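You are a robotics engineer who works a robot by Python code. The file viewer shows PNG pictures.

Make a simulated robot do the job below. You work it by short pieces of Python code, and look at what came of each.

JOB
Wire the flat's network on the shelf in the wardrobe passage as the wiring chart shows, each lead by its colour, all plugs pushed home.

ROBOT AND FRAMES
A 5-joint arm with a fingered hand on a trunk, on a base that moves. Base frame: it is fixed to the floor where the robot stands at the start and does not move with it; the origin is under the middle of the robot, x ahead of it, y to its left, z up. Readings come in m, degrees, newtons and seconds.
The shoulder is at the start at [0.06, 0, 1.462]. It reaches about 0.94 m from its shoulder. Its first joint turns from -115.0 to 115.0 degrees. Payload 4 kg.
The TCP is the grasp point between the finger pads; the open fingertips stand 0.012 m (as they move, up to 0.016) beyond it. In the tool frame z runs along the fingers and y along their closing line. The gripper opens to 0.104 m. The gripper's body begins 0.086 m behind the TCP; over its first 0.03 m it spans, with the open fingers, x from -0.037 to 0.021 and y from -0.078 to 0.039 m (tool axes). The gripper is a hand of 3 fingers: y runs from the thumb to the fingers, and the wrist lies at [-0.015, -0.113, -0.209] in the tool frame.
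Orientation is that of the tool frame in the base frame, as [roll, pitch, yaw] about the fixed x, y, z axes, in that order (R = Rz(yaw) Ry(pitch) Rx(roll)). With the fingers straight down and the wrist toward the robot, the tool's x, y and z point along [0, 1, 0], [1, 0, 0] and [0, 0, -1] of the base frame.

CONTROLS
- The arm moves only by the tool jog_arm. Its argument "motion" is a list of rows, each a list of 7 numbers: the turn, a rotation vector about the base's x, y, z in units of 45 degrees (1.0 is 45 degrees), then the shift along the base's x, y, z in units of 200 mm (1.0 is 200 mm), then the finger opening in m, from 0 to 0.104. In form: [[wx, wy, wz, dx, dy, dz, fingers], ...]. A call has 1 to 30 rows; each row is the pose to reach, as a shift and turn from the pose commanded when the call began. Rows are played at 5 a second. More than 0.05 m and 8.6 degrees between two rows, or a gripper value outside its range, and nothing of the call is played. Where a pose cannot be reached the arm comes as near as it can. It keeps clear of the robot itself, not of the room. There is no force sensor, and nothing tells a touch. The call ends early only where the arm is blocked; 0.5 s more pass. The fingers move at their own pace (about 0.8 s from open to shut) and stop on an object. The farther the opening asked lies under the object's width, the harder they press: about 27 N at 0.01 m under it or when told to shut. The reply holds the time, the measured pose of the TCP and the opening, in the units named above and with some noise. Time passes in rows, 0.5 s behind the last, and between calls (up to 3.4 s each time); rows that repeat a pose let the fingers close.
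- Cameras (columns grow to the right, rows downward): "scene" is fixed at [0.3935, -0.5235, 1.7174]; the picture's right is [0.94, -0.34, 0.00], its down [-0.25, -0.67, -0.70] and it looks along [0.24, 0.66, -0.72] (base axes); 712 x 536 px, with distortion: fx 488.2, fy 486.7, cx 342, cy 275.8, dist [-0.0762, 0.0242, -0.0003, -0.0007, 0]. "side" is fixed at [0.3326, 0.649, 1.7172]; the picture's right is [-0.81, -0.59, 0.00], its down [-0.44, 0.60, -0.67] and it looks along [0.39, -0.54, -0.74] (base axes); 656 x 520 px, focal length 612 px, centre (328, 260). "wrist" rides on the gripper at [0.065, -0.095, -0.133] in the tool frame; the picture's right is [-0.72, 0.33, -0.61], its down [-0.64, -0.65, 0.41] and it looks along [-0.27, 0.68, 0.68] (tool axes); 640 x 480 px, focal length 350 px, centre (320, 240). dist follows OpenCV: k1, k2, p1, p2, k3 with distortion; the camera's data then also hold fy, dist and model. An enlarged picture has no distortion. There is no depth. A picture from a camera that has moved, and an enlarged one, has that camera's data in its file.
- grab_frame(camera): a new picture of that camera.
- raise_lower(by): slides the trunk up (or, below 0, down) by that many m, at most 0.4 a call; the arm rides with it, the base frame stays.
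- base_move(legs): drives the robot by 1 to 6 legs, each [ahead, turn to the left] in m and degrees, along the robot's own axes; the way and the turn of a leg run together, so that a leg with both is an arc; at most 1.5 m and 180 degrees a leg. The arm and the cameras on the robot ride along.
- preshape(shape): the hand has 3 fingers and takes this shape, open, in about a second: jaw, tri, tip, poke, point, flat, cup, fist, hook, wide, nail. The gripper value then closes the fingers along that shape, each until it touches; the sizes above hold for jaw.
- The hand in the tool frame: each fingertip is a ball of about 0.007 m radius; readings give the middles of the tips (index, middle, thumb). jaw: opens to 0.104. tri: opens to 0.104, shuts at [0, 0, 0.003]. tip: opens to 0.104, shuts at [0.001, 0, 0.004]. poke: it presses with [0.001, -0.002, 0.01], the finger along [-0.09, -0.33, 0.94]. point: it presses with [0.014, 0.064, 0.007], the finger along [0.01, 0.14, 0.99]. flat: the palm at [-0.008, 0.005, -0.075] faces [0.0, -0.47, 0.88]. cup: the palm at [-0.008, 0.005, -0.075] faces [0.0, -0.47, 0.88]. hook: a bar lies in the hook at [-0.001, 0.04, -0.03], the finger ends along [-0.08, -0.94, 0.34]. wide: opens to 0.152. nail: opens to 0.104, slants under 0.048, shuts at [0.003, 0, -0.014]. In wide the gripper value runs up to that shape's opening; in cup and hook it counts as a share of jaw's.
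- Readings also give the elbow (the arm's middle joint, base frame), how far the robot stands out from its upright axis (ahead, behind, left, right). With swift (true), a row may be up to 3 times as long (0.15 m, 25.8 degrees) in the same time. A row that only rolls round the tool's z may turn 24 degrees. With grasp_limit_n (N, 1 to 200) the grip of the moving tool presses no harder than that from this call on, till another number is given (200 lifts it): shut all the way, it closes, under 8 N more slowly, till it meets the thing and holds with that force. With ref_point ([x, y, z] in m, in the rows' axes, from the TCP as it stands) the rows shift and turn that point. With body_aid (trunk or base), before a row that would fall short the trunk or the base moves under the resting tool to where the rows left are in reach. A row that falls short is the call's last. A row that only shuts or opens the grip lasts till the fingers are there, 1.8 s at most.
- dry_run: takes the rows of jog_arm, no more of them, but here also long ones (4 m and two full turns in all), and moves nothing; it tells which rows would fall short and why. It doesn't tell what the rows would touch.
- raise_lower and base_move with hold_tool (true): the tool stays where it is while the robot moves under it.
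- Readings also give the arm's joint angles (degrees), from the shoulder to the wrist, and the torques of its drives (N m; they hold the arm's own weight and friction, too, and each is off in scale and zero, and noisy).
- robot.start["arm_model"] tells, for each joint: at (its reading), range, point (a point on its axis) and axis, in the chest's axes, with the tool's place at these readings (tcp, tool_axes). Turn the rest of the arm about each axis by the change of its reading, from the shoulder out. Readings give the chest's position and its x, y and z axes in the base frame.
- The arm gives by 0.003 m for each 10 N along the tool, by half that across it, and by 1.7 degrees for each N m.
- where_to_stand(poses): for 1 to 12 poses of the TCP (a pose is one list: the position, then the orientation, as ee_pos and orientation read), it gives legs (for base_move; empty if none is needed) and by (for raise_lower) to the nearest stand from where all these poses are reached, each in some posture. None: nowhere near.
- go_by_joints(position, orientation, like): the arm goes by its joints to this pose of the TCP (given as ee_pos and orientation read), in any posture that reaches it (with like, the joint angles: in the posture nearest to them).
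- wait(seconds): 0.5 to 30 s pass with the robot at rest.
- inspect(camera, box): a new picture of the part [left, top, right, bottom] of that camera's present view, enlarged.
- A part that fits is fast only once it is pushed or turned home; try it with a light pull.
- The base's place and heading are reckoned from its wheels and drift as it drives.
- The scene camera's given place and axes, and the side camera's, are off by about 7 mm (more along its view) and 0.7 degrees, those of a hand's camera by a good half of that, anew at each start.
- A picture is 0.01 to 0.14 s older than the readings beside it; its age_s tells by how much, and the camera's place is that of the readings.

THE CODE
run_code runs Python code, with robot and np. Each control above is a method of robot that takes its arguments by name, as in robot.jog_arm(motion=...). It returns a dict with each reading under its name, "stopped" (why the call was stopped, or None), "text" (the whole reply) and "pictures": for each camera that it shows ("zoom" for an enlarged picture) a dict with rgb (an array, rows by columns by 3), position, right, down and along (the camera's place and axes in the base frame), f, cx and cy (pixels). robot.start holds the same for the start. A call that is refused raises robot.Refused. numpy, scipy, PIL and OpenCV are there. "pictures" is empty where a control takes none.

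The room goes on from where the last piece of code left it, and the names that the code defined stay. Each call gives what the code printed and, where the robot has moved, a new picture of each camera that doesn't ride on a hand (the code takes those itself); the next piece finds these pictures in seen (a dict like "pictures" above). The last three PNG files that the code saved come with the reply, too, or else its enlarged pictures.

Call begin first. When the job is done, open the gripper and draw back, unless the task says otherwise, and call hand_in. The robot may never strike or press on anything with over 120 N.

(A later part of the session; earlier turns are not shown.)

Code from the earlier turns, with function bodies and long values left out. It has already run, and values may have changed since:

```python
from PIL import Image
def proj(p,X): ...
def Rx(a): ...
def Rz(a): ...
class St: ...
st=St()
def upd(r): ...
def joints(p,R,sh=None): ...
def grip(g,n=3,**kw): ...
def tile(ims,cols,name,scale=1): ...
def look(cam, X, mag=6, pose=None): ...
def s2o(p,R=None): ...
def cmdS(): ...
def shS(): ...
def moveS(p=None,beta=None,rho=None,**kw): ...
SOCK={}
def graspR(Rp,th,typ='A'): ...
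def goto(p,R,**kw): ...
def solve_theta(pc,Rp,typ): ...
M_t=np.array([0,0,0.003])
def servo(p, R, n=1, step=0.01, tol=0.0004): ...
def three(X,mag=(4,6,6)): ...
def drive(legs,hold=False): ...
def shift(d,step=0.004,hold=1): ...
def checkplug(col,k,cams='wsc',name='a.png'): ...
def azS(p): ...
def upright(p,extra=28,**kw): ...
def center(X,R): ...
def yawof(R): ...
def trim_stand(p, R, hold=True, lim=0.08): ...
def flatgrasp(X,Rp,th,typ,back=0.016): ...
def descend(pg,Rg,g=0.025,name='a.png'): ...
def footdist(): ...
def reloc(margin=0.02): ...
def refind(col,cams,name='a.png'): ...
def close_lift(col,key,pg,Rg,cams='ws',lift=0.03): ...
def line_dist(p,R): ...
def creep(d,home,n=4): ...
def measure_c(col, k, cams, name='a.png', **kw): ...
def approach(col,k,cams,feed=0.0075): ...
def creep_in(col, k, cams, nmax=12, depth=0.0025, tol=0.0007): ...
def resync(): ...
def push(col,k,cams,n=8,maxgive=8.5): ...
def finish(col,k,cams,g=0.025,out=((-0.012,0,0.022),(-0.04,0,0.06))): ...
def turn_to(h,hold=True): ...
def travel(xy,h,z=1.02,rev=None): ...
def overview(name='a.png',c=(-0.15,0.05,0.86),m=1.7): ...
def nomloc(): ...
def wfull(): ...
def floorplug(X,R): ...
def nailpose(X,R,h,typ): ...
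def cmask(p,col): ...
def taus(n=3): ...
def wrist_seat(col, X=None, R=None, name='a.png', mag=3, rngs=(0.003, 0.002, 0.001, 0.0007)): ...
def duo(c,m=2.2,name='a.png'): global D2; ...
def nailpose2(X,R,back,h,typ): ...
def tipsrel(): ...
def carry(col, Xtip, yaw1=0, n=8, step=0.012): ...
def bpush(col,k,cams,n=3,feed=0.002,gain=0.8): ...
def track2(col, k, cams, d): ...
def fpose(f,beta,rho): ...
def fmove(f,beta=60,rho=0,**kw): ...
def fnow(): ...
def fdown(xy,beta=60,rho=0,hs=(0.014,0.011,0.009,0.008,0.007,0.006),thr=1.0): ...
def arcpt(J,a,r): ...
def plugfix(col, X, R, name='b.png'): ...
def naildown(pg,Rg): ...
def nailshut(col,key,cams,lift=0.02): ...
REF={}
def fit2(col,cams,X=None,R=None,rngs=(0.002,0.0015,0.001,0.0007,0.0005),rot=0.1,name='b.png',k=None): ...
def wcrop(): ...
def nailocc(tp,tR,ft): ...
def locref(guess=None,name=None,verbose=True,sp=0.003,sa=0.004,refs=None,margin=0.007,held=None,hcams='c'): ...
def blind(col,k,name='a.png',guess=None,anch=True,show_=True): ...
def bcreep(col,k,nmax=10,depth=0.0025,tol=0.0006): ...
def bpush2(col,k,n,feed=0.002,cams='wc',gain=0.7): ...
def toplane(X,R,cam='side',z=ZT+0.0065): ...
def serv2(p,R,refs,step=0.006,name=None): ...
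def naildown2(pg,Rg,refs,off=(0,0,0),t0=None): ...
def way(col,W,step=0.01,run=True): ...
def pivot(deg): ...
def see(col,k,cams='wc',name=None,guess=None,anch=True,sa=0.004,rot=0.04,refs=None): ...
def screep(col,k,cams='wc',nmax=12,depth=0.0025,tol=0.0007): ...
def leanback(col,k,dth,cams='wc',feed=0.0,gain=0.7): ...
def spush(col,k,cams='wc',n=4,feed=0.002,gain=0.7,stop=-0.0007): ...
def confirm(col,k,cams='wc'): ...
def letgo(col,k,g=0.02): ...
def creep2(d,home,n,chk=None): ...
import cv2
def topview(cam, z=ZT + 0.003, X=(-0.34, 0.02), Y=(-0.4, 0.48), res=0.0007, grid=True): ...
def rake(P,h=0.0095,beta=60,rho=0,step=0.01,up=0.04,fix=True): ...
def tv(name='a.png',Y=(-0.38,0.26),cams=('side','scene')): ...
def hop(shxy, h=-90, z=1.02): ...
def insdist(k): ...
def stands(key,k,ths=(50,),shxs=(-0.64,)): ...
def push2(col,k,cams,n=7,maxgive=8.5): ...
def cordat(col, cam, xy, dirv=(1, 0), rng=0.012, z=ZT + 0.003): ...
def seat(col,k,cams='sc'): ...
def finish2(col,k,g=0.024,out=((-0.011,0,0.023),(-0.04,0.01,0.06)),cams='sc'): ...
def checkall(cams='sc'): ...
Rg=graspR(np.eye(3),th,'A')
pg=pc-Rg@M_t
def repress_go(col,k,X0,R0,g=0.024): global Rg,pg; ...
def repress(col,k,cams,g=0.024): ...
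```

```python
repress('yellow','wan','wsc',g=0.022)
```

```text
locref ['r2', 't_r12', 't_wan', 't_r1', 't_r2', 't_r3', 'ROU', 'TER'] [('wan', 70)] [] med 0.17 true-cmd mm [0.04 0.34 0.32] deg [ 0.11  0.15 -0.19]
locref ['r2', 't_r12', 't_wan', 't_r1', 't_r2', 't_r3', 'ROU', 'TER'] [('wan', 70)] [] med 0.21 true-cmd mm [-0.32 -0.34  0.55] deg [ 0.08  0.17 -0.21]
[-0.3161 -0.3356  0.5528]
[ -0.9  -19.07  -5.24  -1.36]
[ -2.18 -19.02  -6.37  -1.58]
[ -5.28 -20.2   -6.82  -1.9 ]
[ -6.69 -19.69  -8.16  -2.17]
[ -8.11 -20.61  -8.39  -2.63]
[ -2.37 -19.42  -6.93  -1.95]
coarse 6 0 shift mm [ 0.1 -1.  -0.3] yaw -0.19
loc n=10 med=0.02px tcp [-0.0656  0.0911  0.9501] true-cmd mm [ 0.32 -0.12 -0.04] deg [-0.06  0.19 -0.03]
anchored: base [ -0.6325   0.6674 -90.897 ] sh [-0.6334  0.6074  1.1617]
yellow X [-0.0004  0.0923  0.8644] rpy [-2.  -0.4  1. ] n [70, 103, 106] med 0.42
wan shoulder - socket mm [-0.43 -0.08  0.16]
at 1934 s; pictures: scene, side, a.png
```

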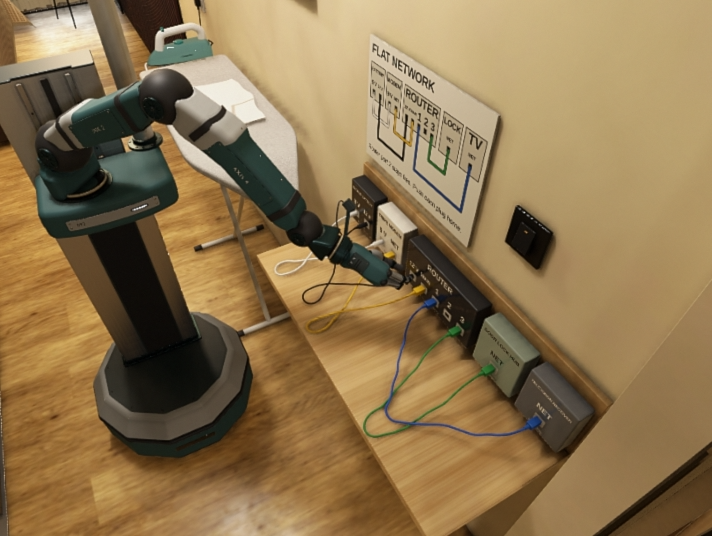

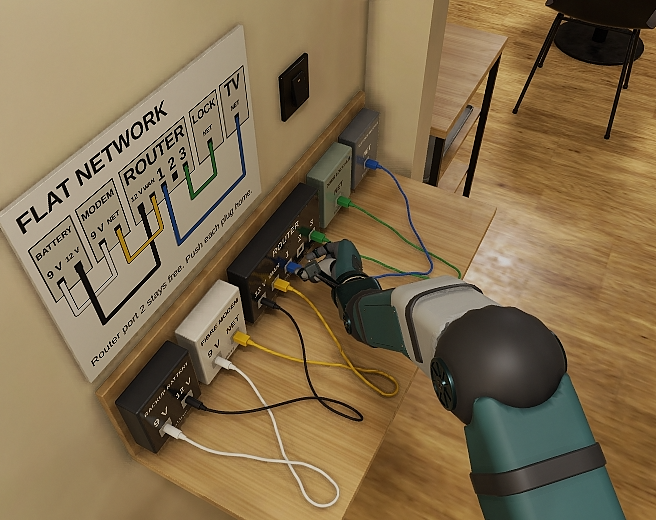

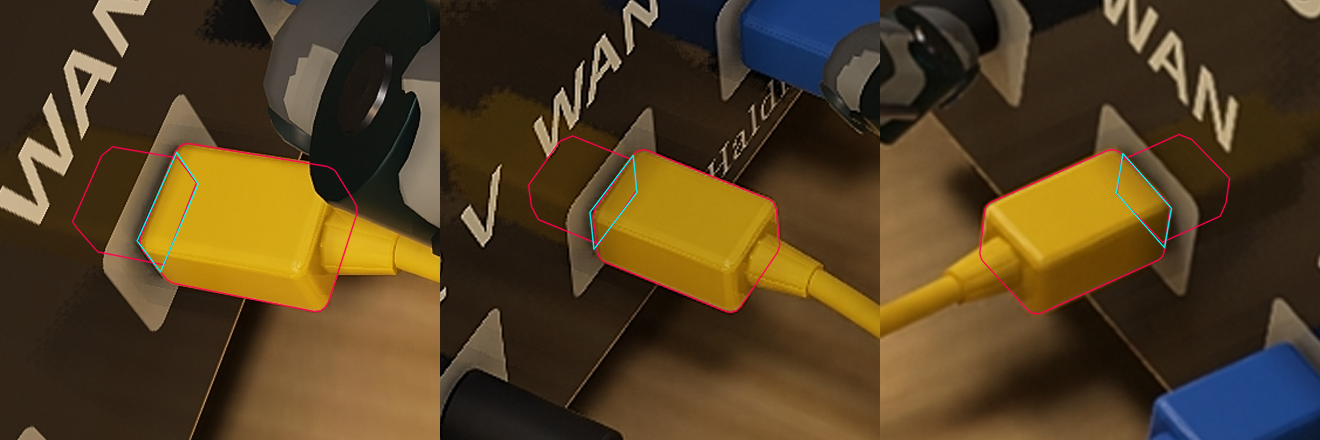

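```python
shift([-0.07,0.04,0.06],step=0.02)
moveS([-0.25,0.29,1.08],55,10)
drive([[0.45,0]],False);resync()
moveS([-0.45,-0.25,1.12],55,10)
upd(robot.preshape(shape='jaw'));st.g=0.104
robot.wait(seconds=5)
checkall()
# head-on view of the chart and the devices, from the side camera
def frontview(cam,xp,Y,Zr,res=0.0006):
    ys=np.arange(Y[1],Y[0],-res);zs=np.arange(Zr[1],Zr[0],-res);Zg,Yg=np.meshgrid(zs,ys,indexing='ij');G=np.stack([np.full_like(Zg,xp),Yg,Zg],-1)
    out=np.zeros(G.shape[:2]+(3,),np.uint8);got=np.zeros(G.shape[:2],bool)
    for cy,m in [(Y[0]+0.15,2.6),((Y[0]+Y[1])/2,2.2),(Y[1]-0.15,1.8),((Y[0]+Y[1])/2,1.05)]:
        p=look(cam,np.array([xp,cy,np.mean(Zr)]),m);uv=proj(p,G.reshape(-1,3)).reshape(G.shape[:2]+(2,)).astype(np.float32);h,w=p['rgb'].shape[:2]
        ok=(uv[...,0]>1)&(uv[...,0]<w-2)&(uv[...,1]>1)&(uv[...,1]<h-2)&~got
        out[ok]=cv2.remap(np.ascontiguousarray(p['rgb']),uv[...,0]-0.5,uv[...,1]-0.5,cv2.INTER_LINEAR)[ok];got|=ok
    return out
Image.fromarray(np.vstack([frontview('scene',0.05,(-0.36,0.47),(0.97,1.36)),frontview('scene',0.0,(-0.36,0.47),(0.78,0.98))])).save('c.png')
```

```text
base [ -0.6434   0.2158 -90.9262] sh [-0.6444  0.1559  1.1629]
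white bat9 [-0.09  0.18 -0.13] [ 0.  -2.4 -0.3]
black bat12 [ 0.25  0.16 -0.09] [ 0.  -1.3 -0.1]
white mod9 [0.09 0.03 0.32] [0.  0.4 0.4]
yellow modN [-0.26 -0.09  0.08] [0.3 1.  0.5]
black r12 [ 0.15  0.05 -0.15] [ 0.  -1.6  0.1]
yellow wan [-0.41 -0.01  0.23] [-4.7 -0.8  1.1]
blue r1 [-0.25  0.32  0.15] [-0.1 -0.1  0.6]
green r3 [-0.23  0.3  -0.04] [-1.  -1.3  0. ]
green lock [-0.31  0.35  0.29] [-1.2 -0.8 -0.1]
blue tv [-0.12  0.18  0.14] [-2.2  0.2 -0.1]
at 1950 s; pictures: scene, side, a.png, b.png, c.png
```

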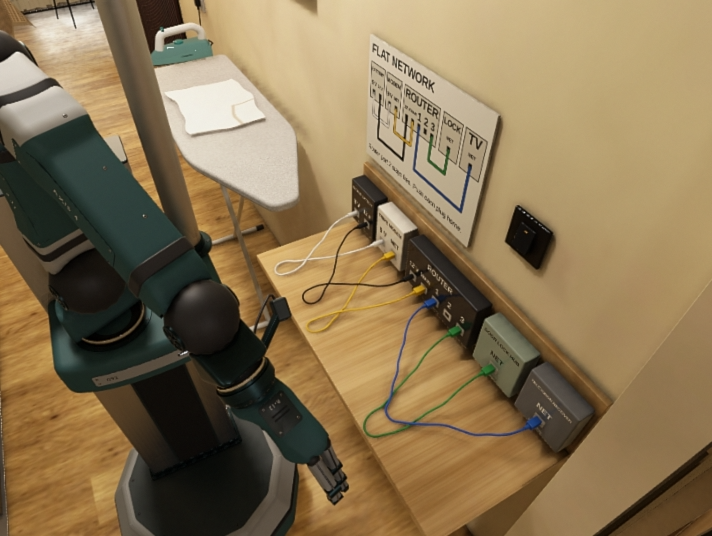

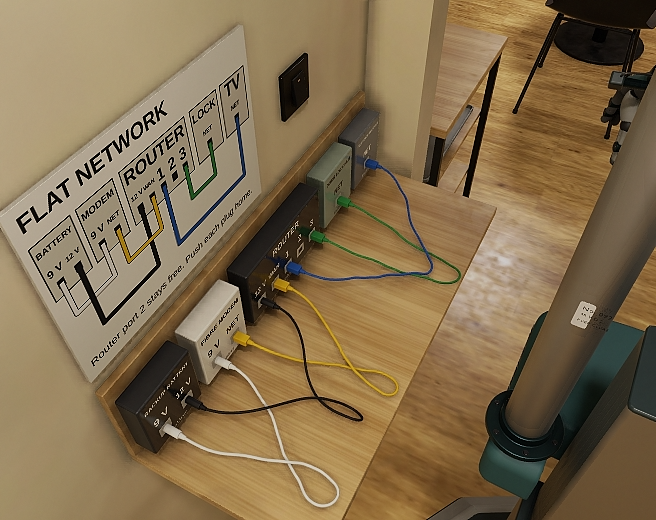

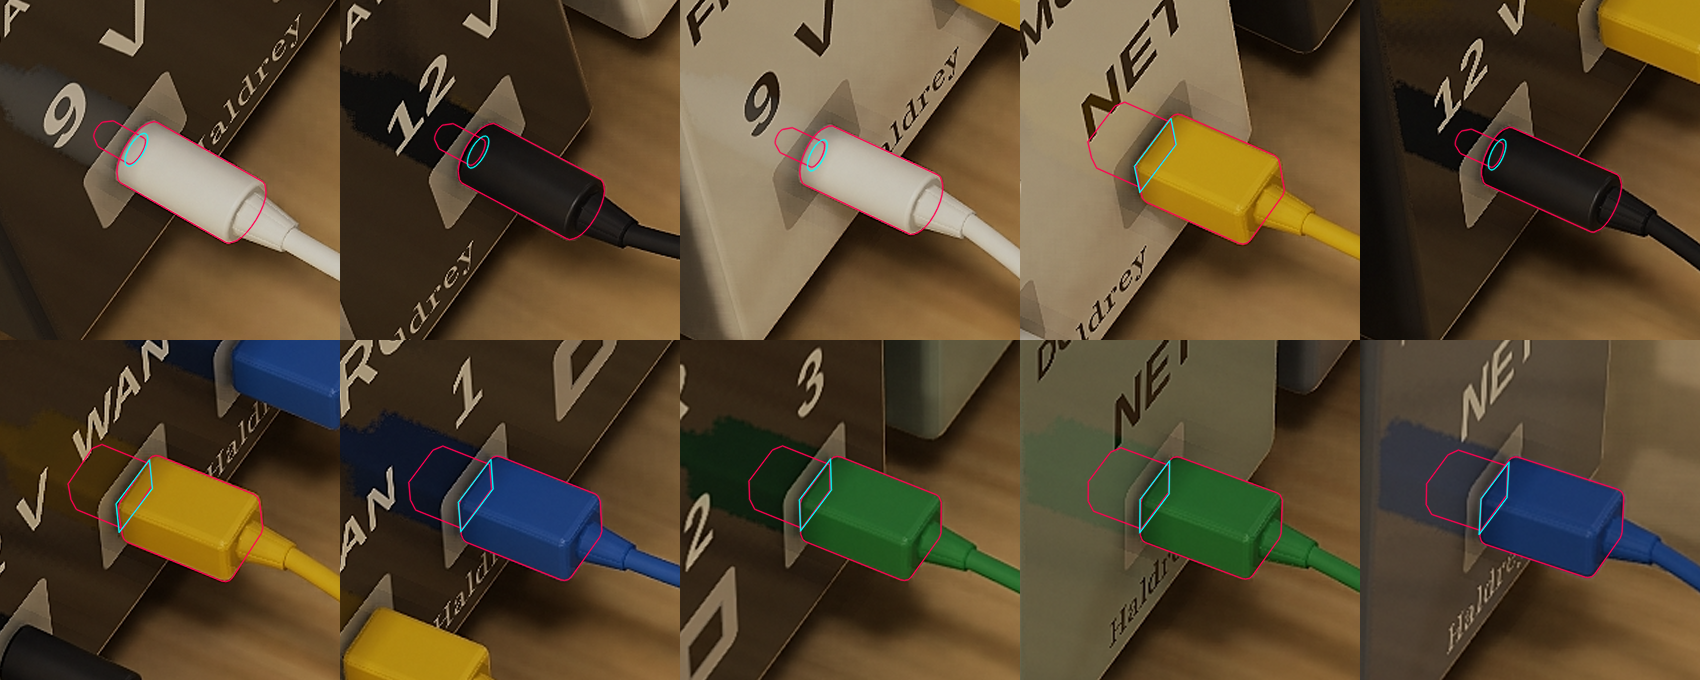

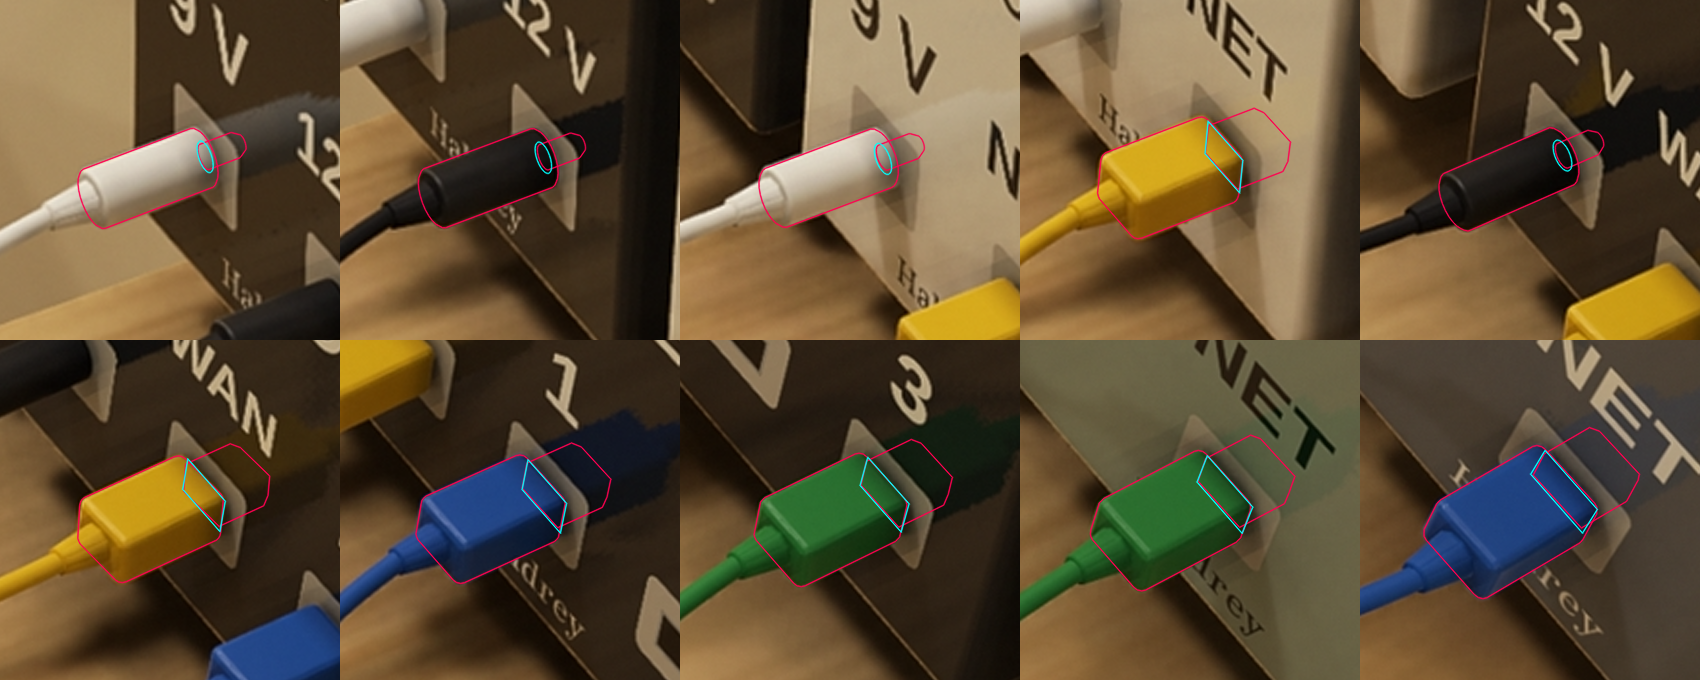

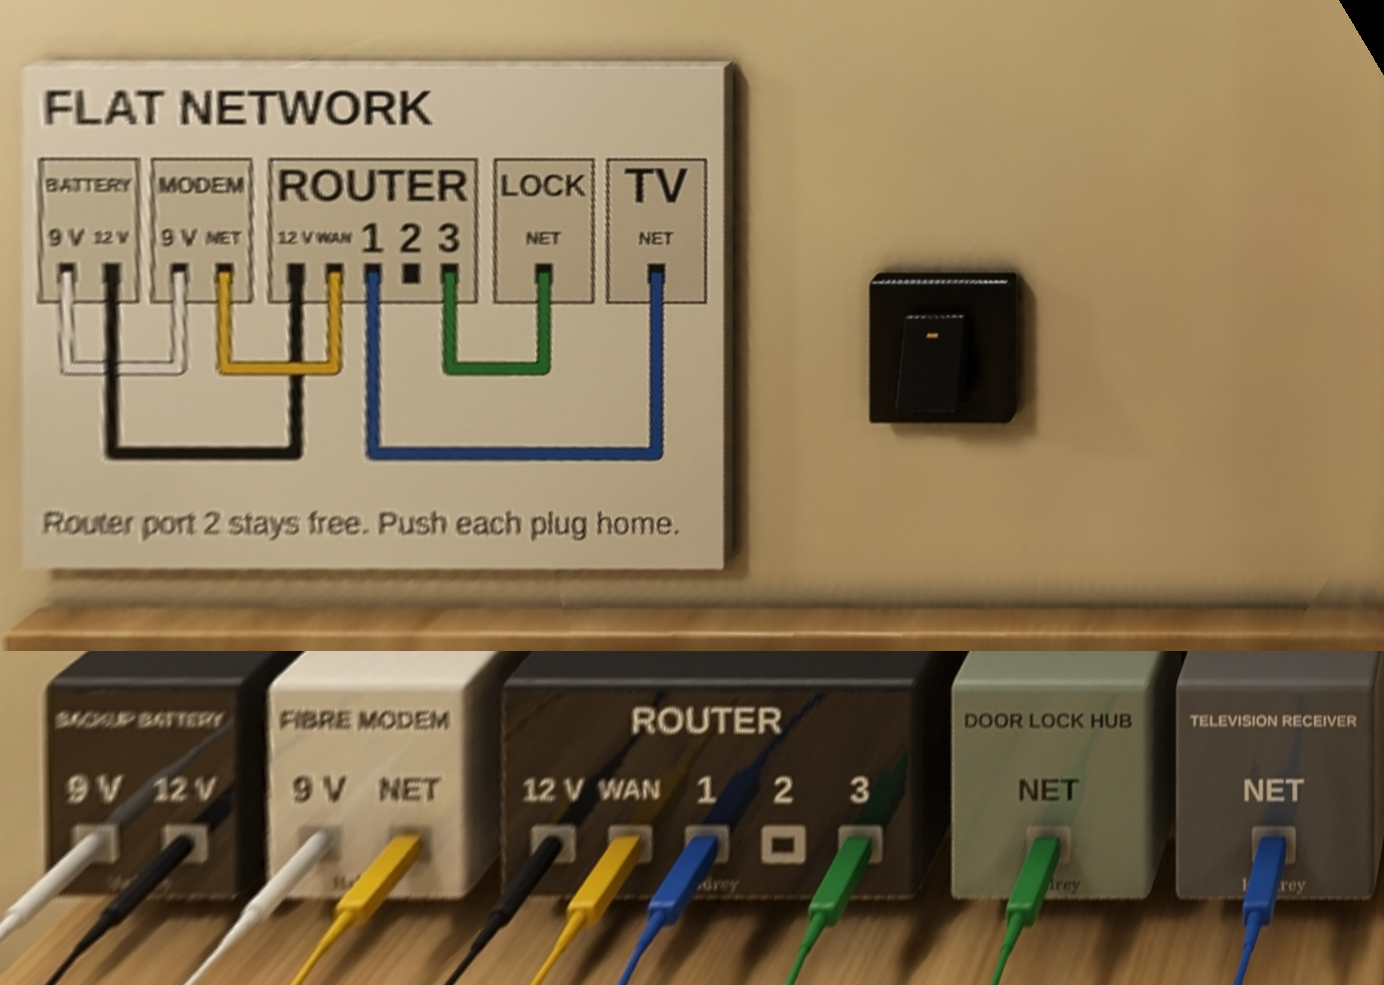

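```python
s0=robot.start['pictures'];print(s0.keys())
tile([s0['scene']['rgb'],seen['scene']['rgb'],s0['side']['rgb'],seen['side']['rgb']],2,'a.png')
print(st.r['width'],st.r['shape'],cmdS()[0])
```

```text
dict_keys(['scene', 'wrist', 'side'])
0.094 jaw [-0.45 -0.25  1.12]
at 1950 s; pictures: a.png
```

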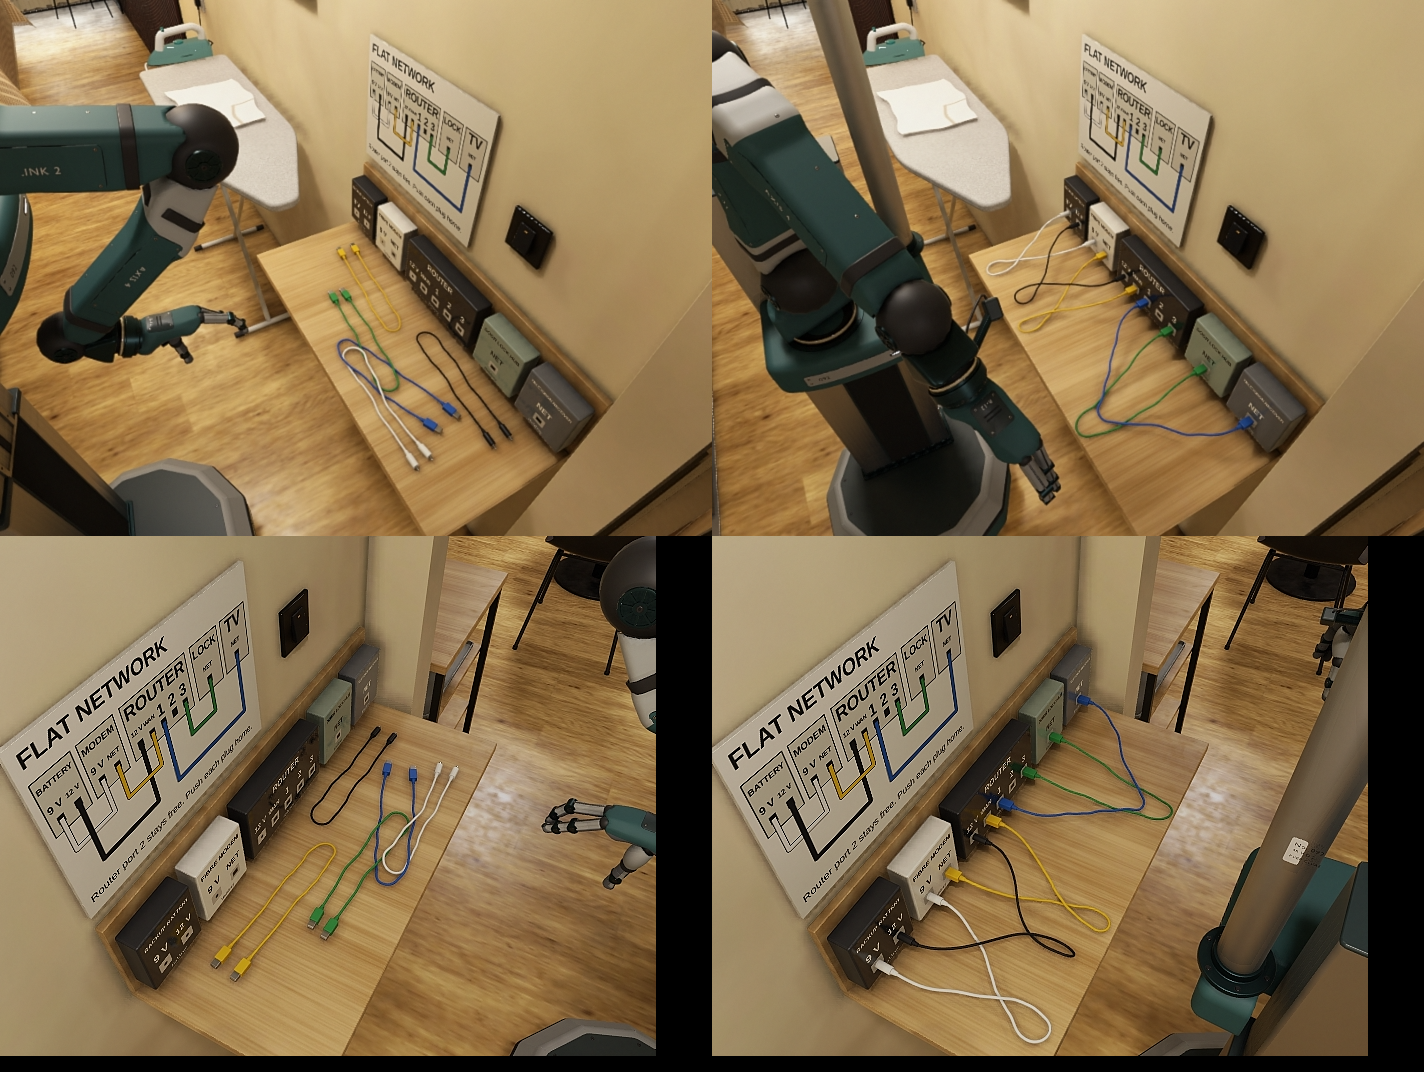

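Request:
hand_in()

```text
Handed in.
```

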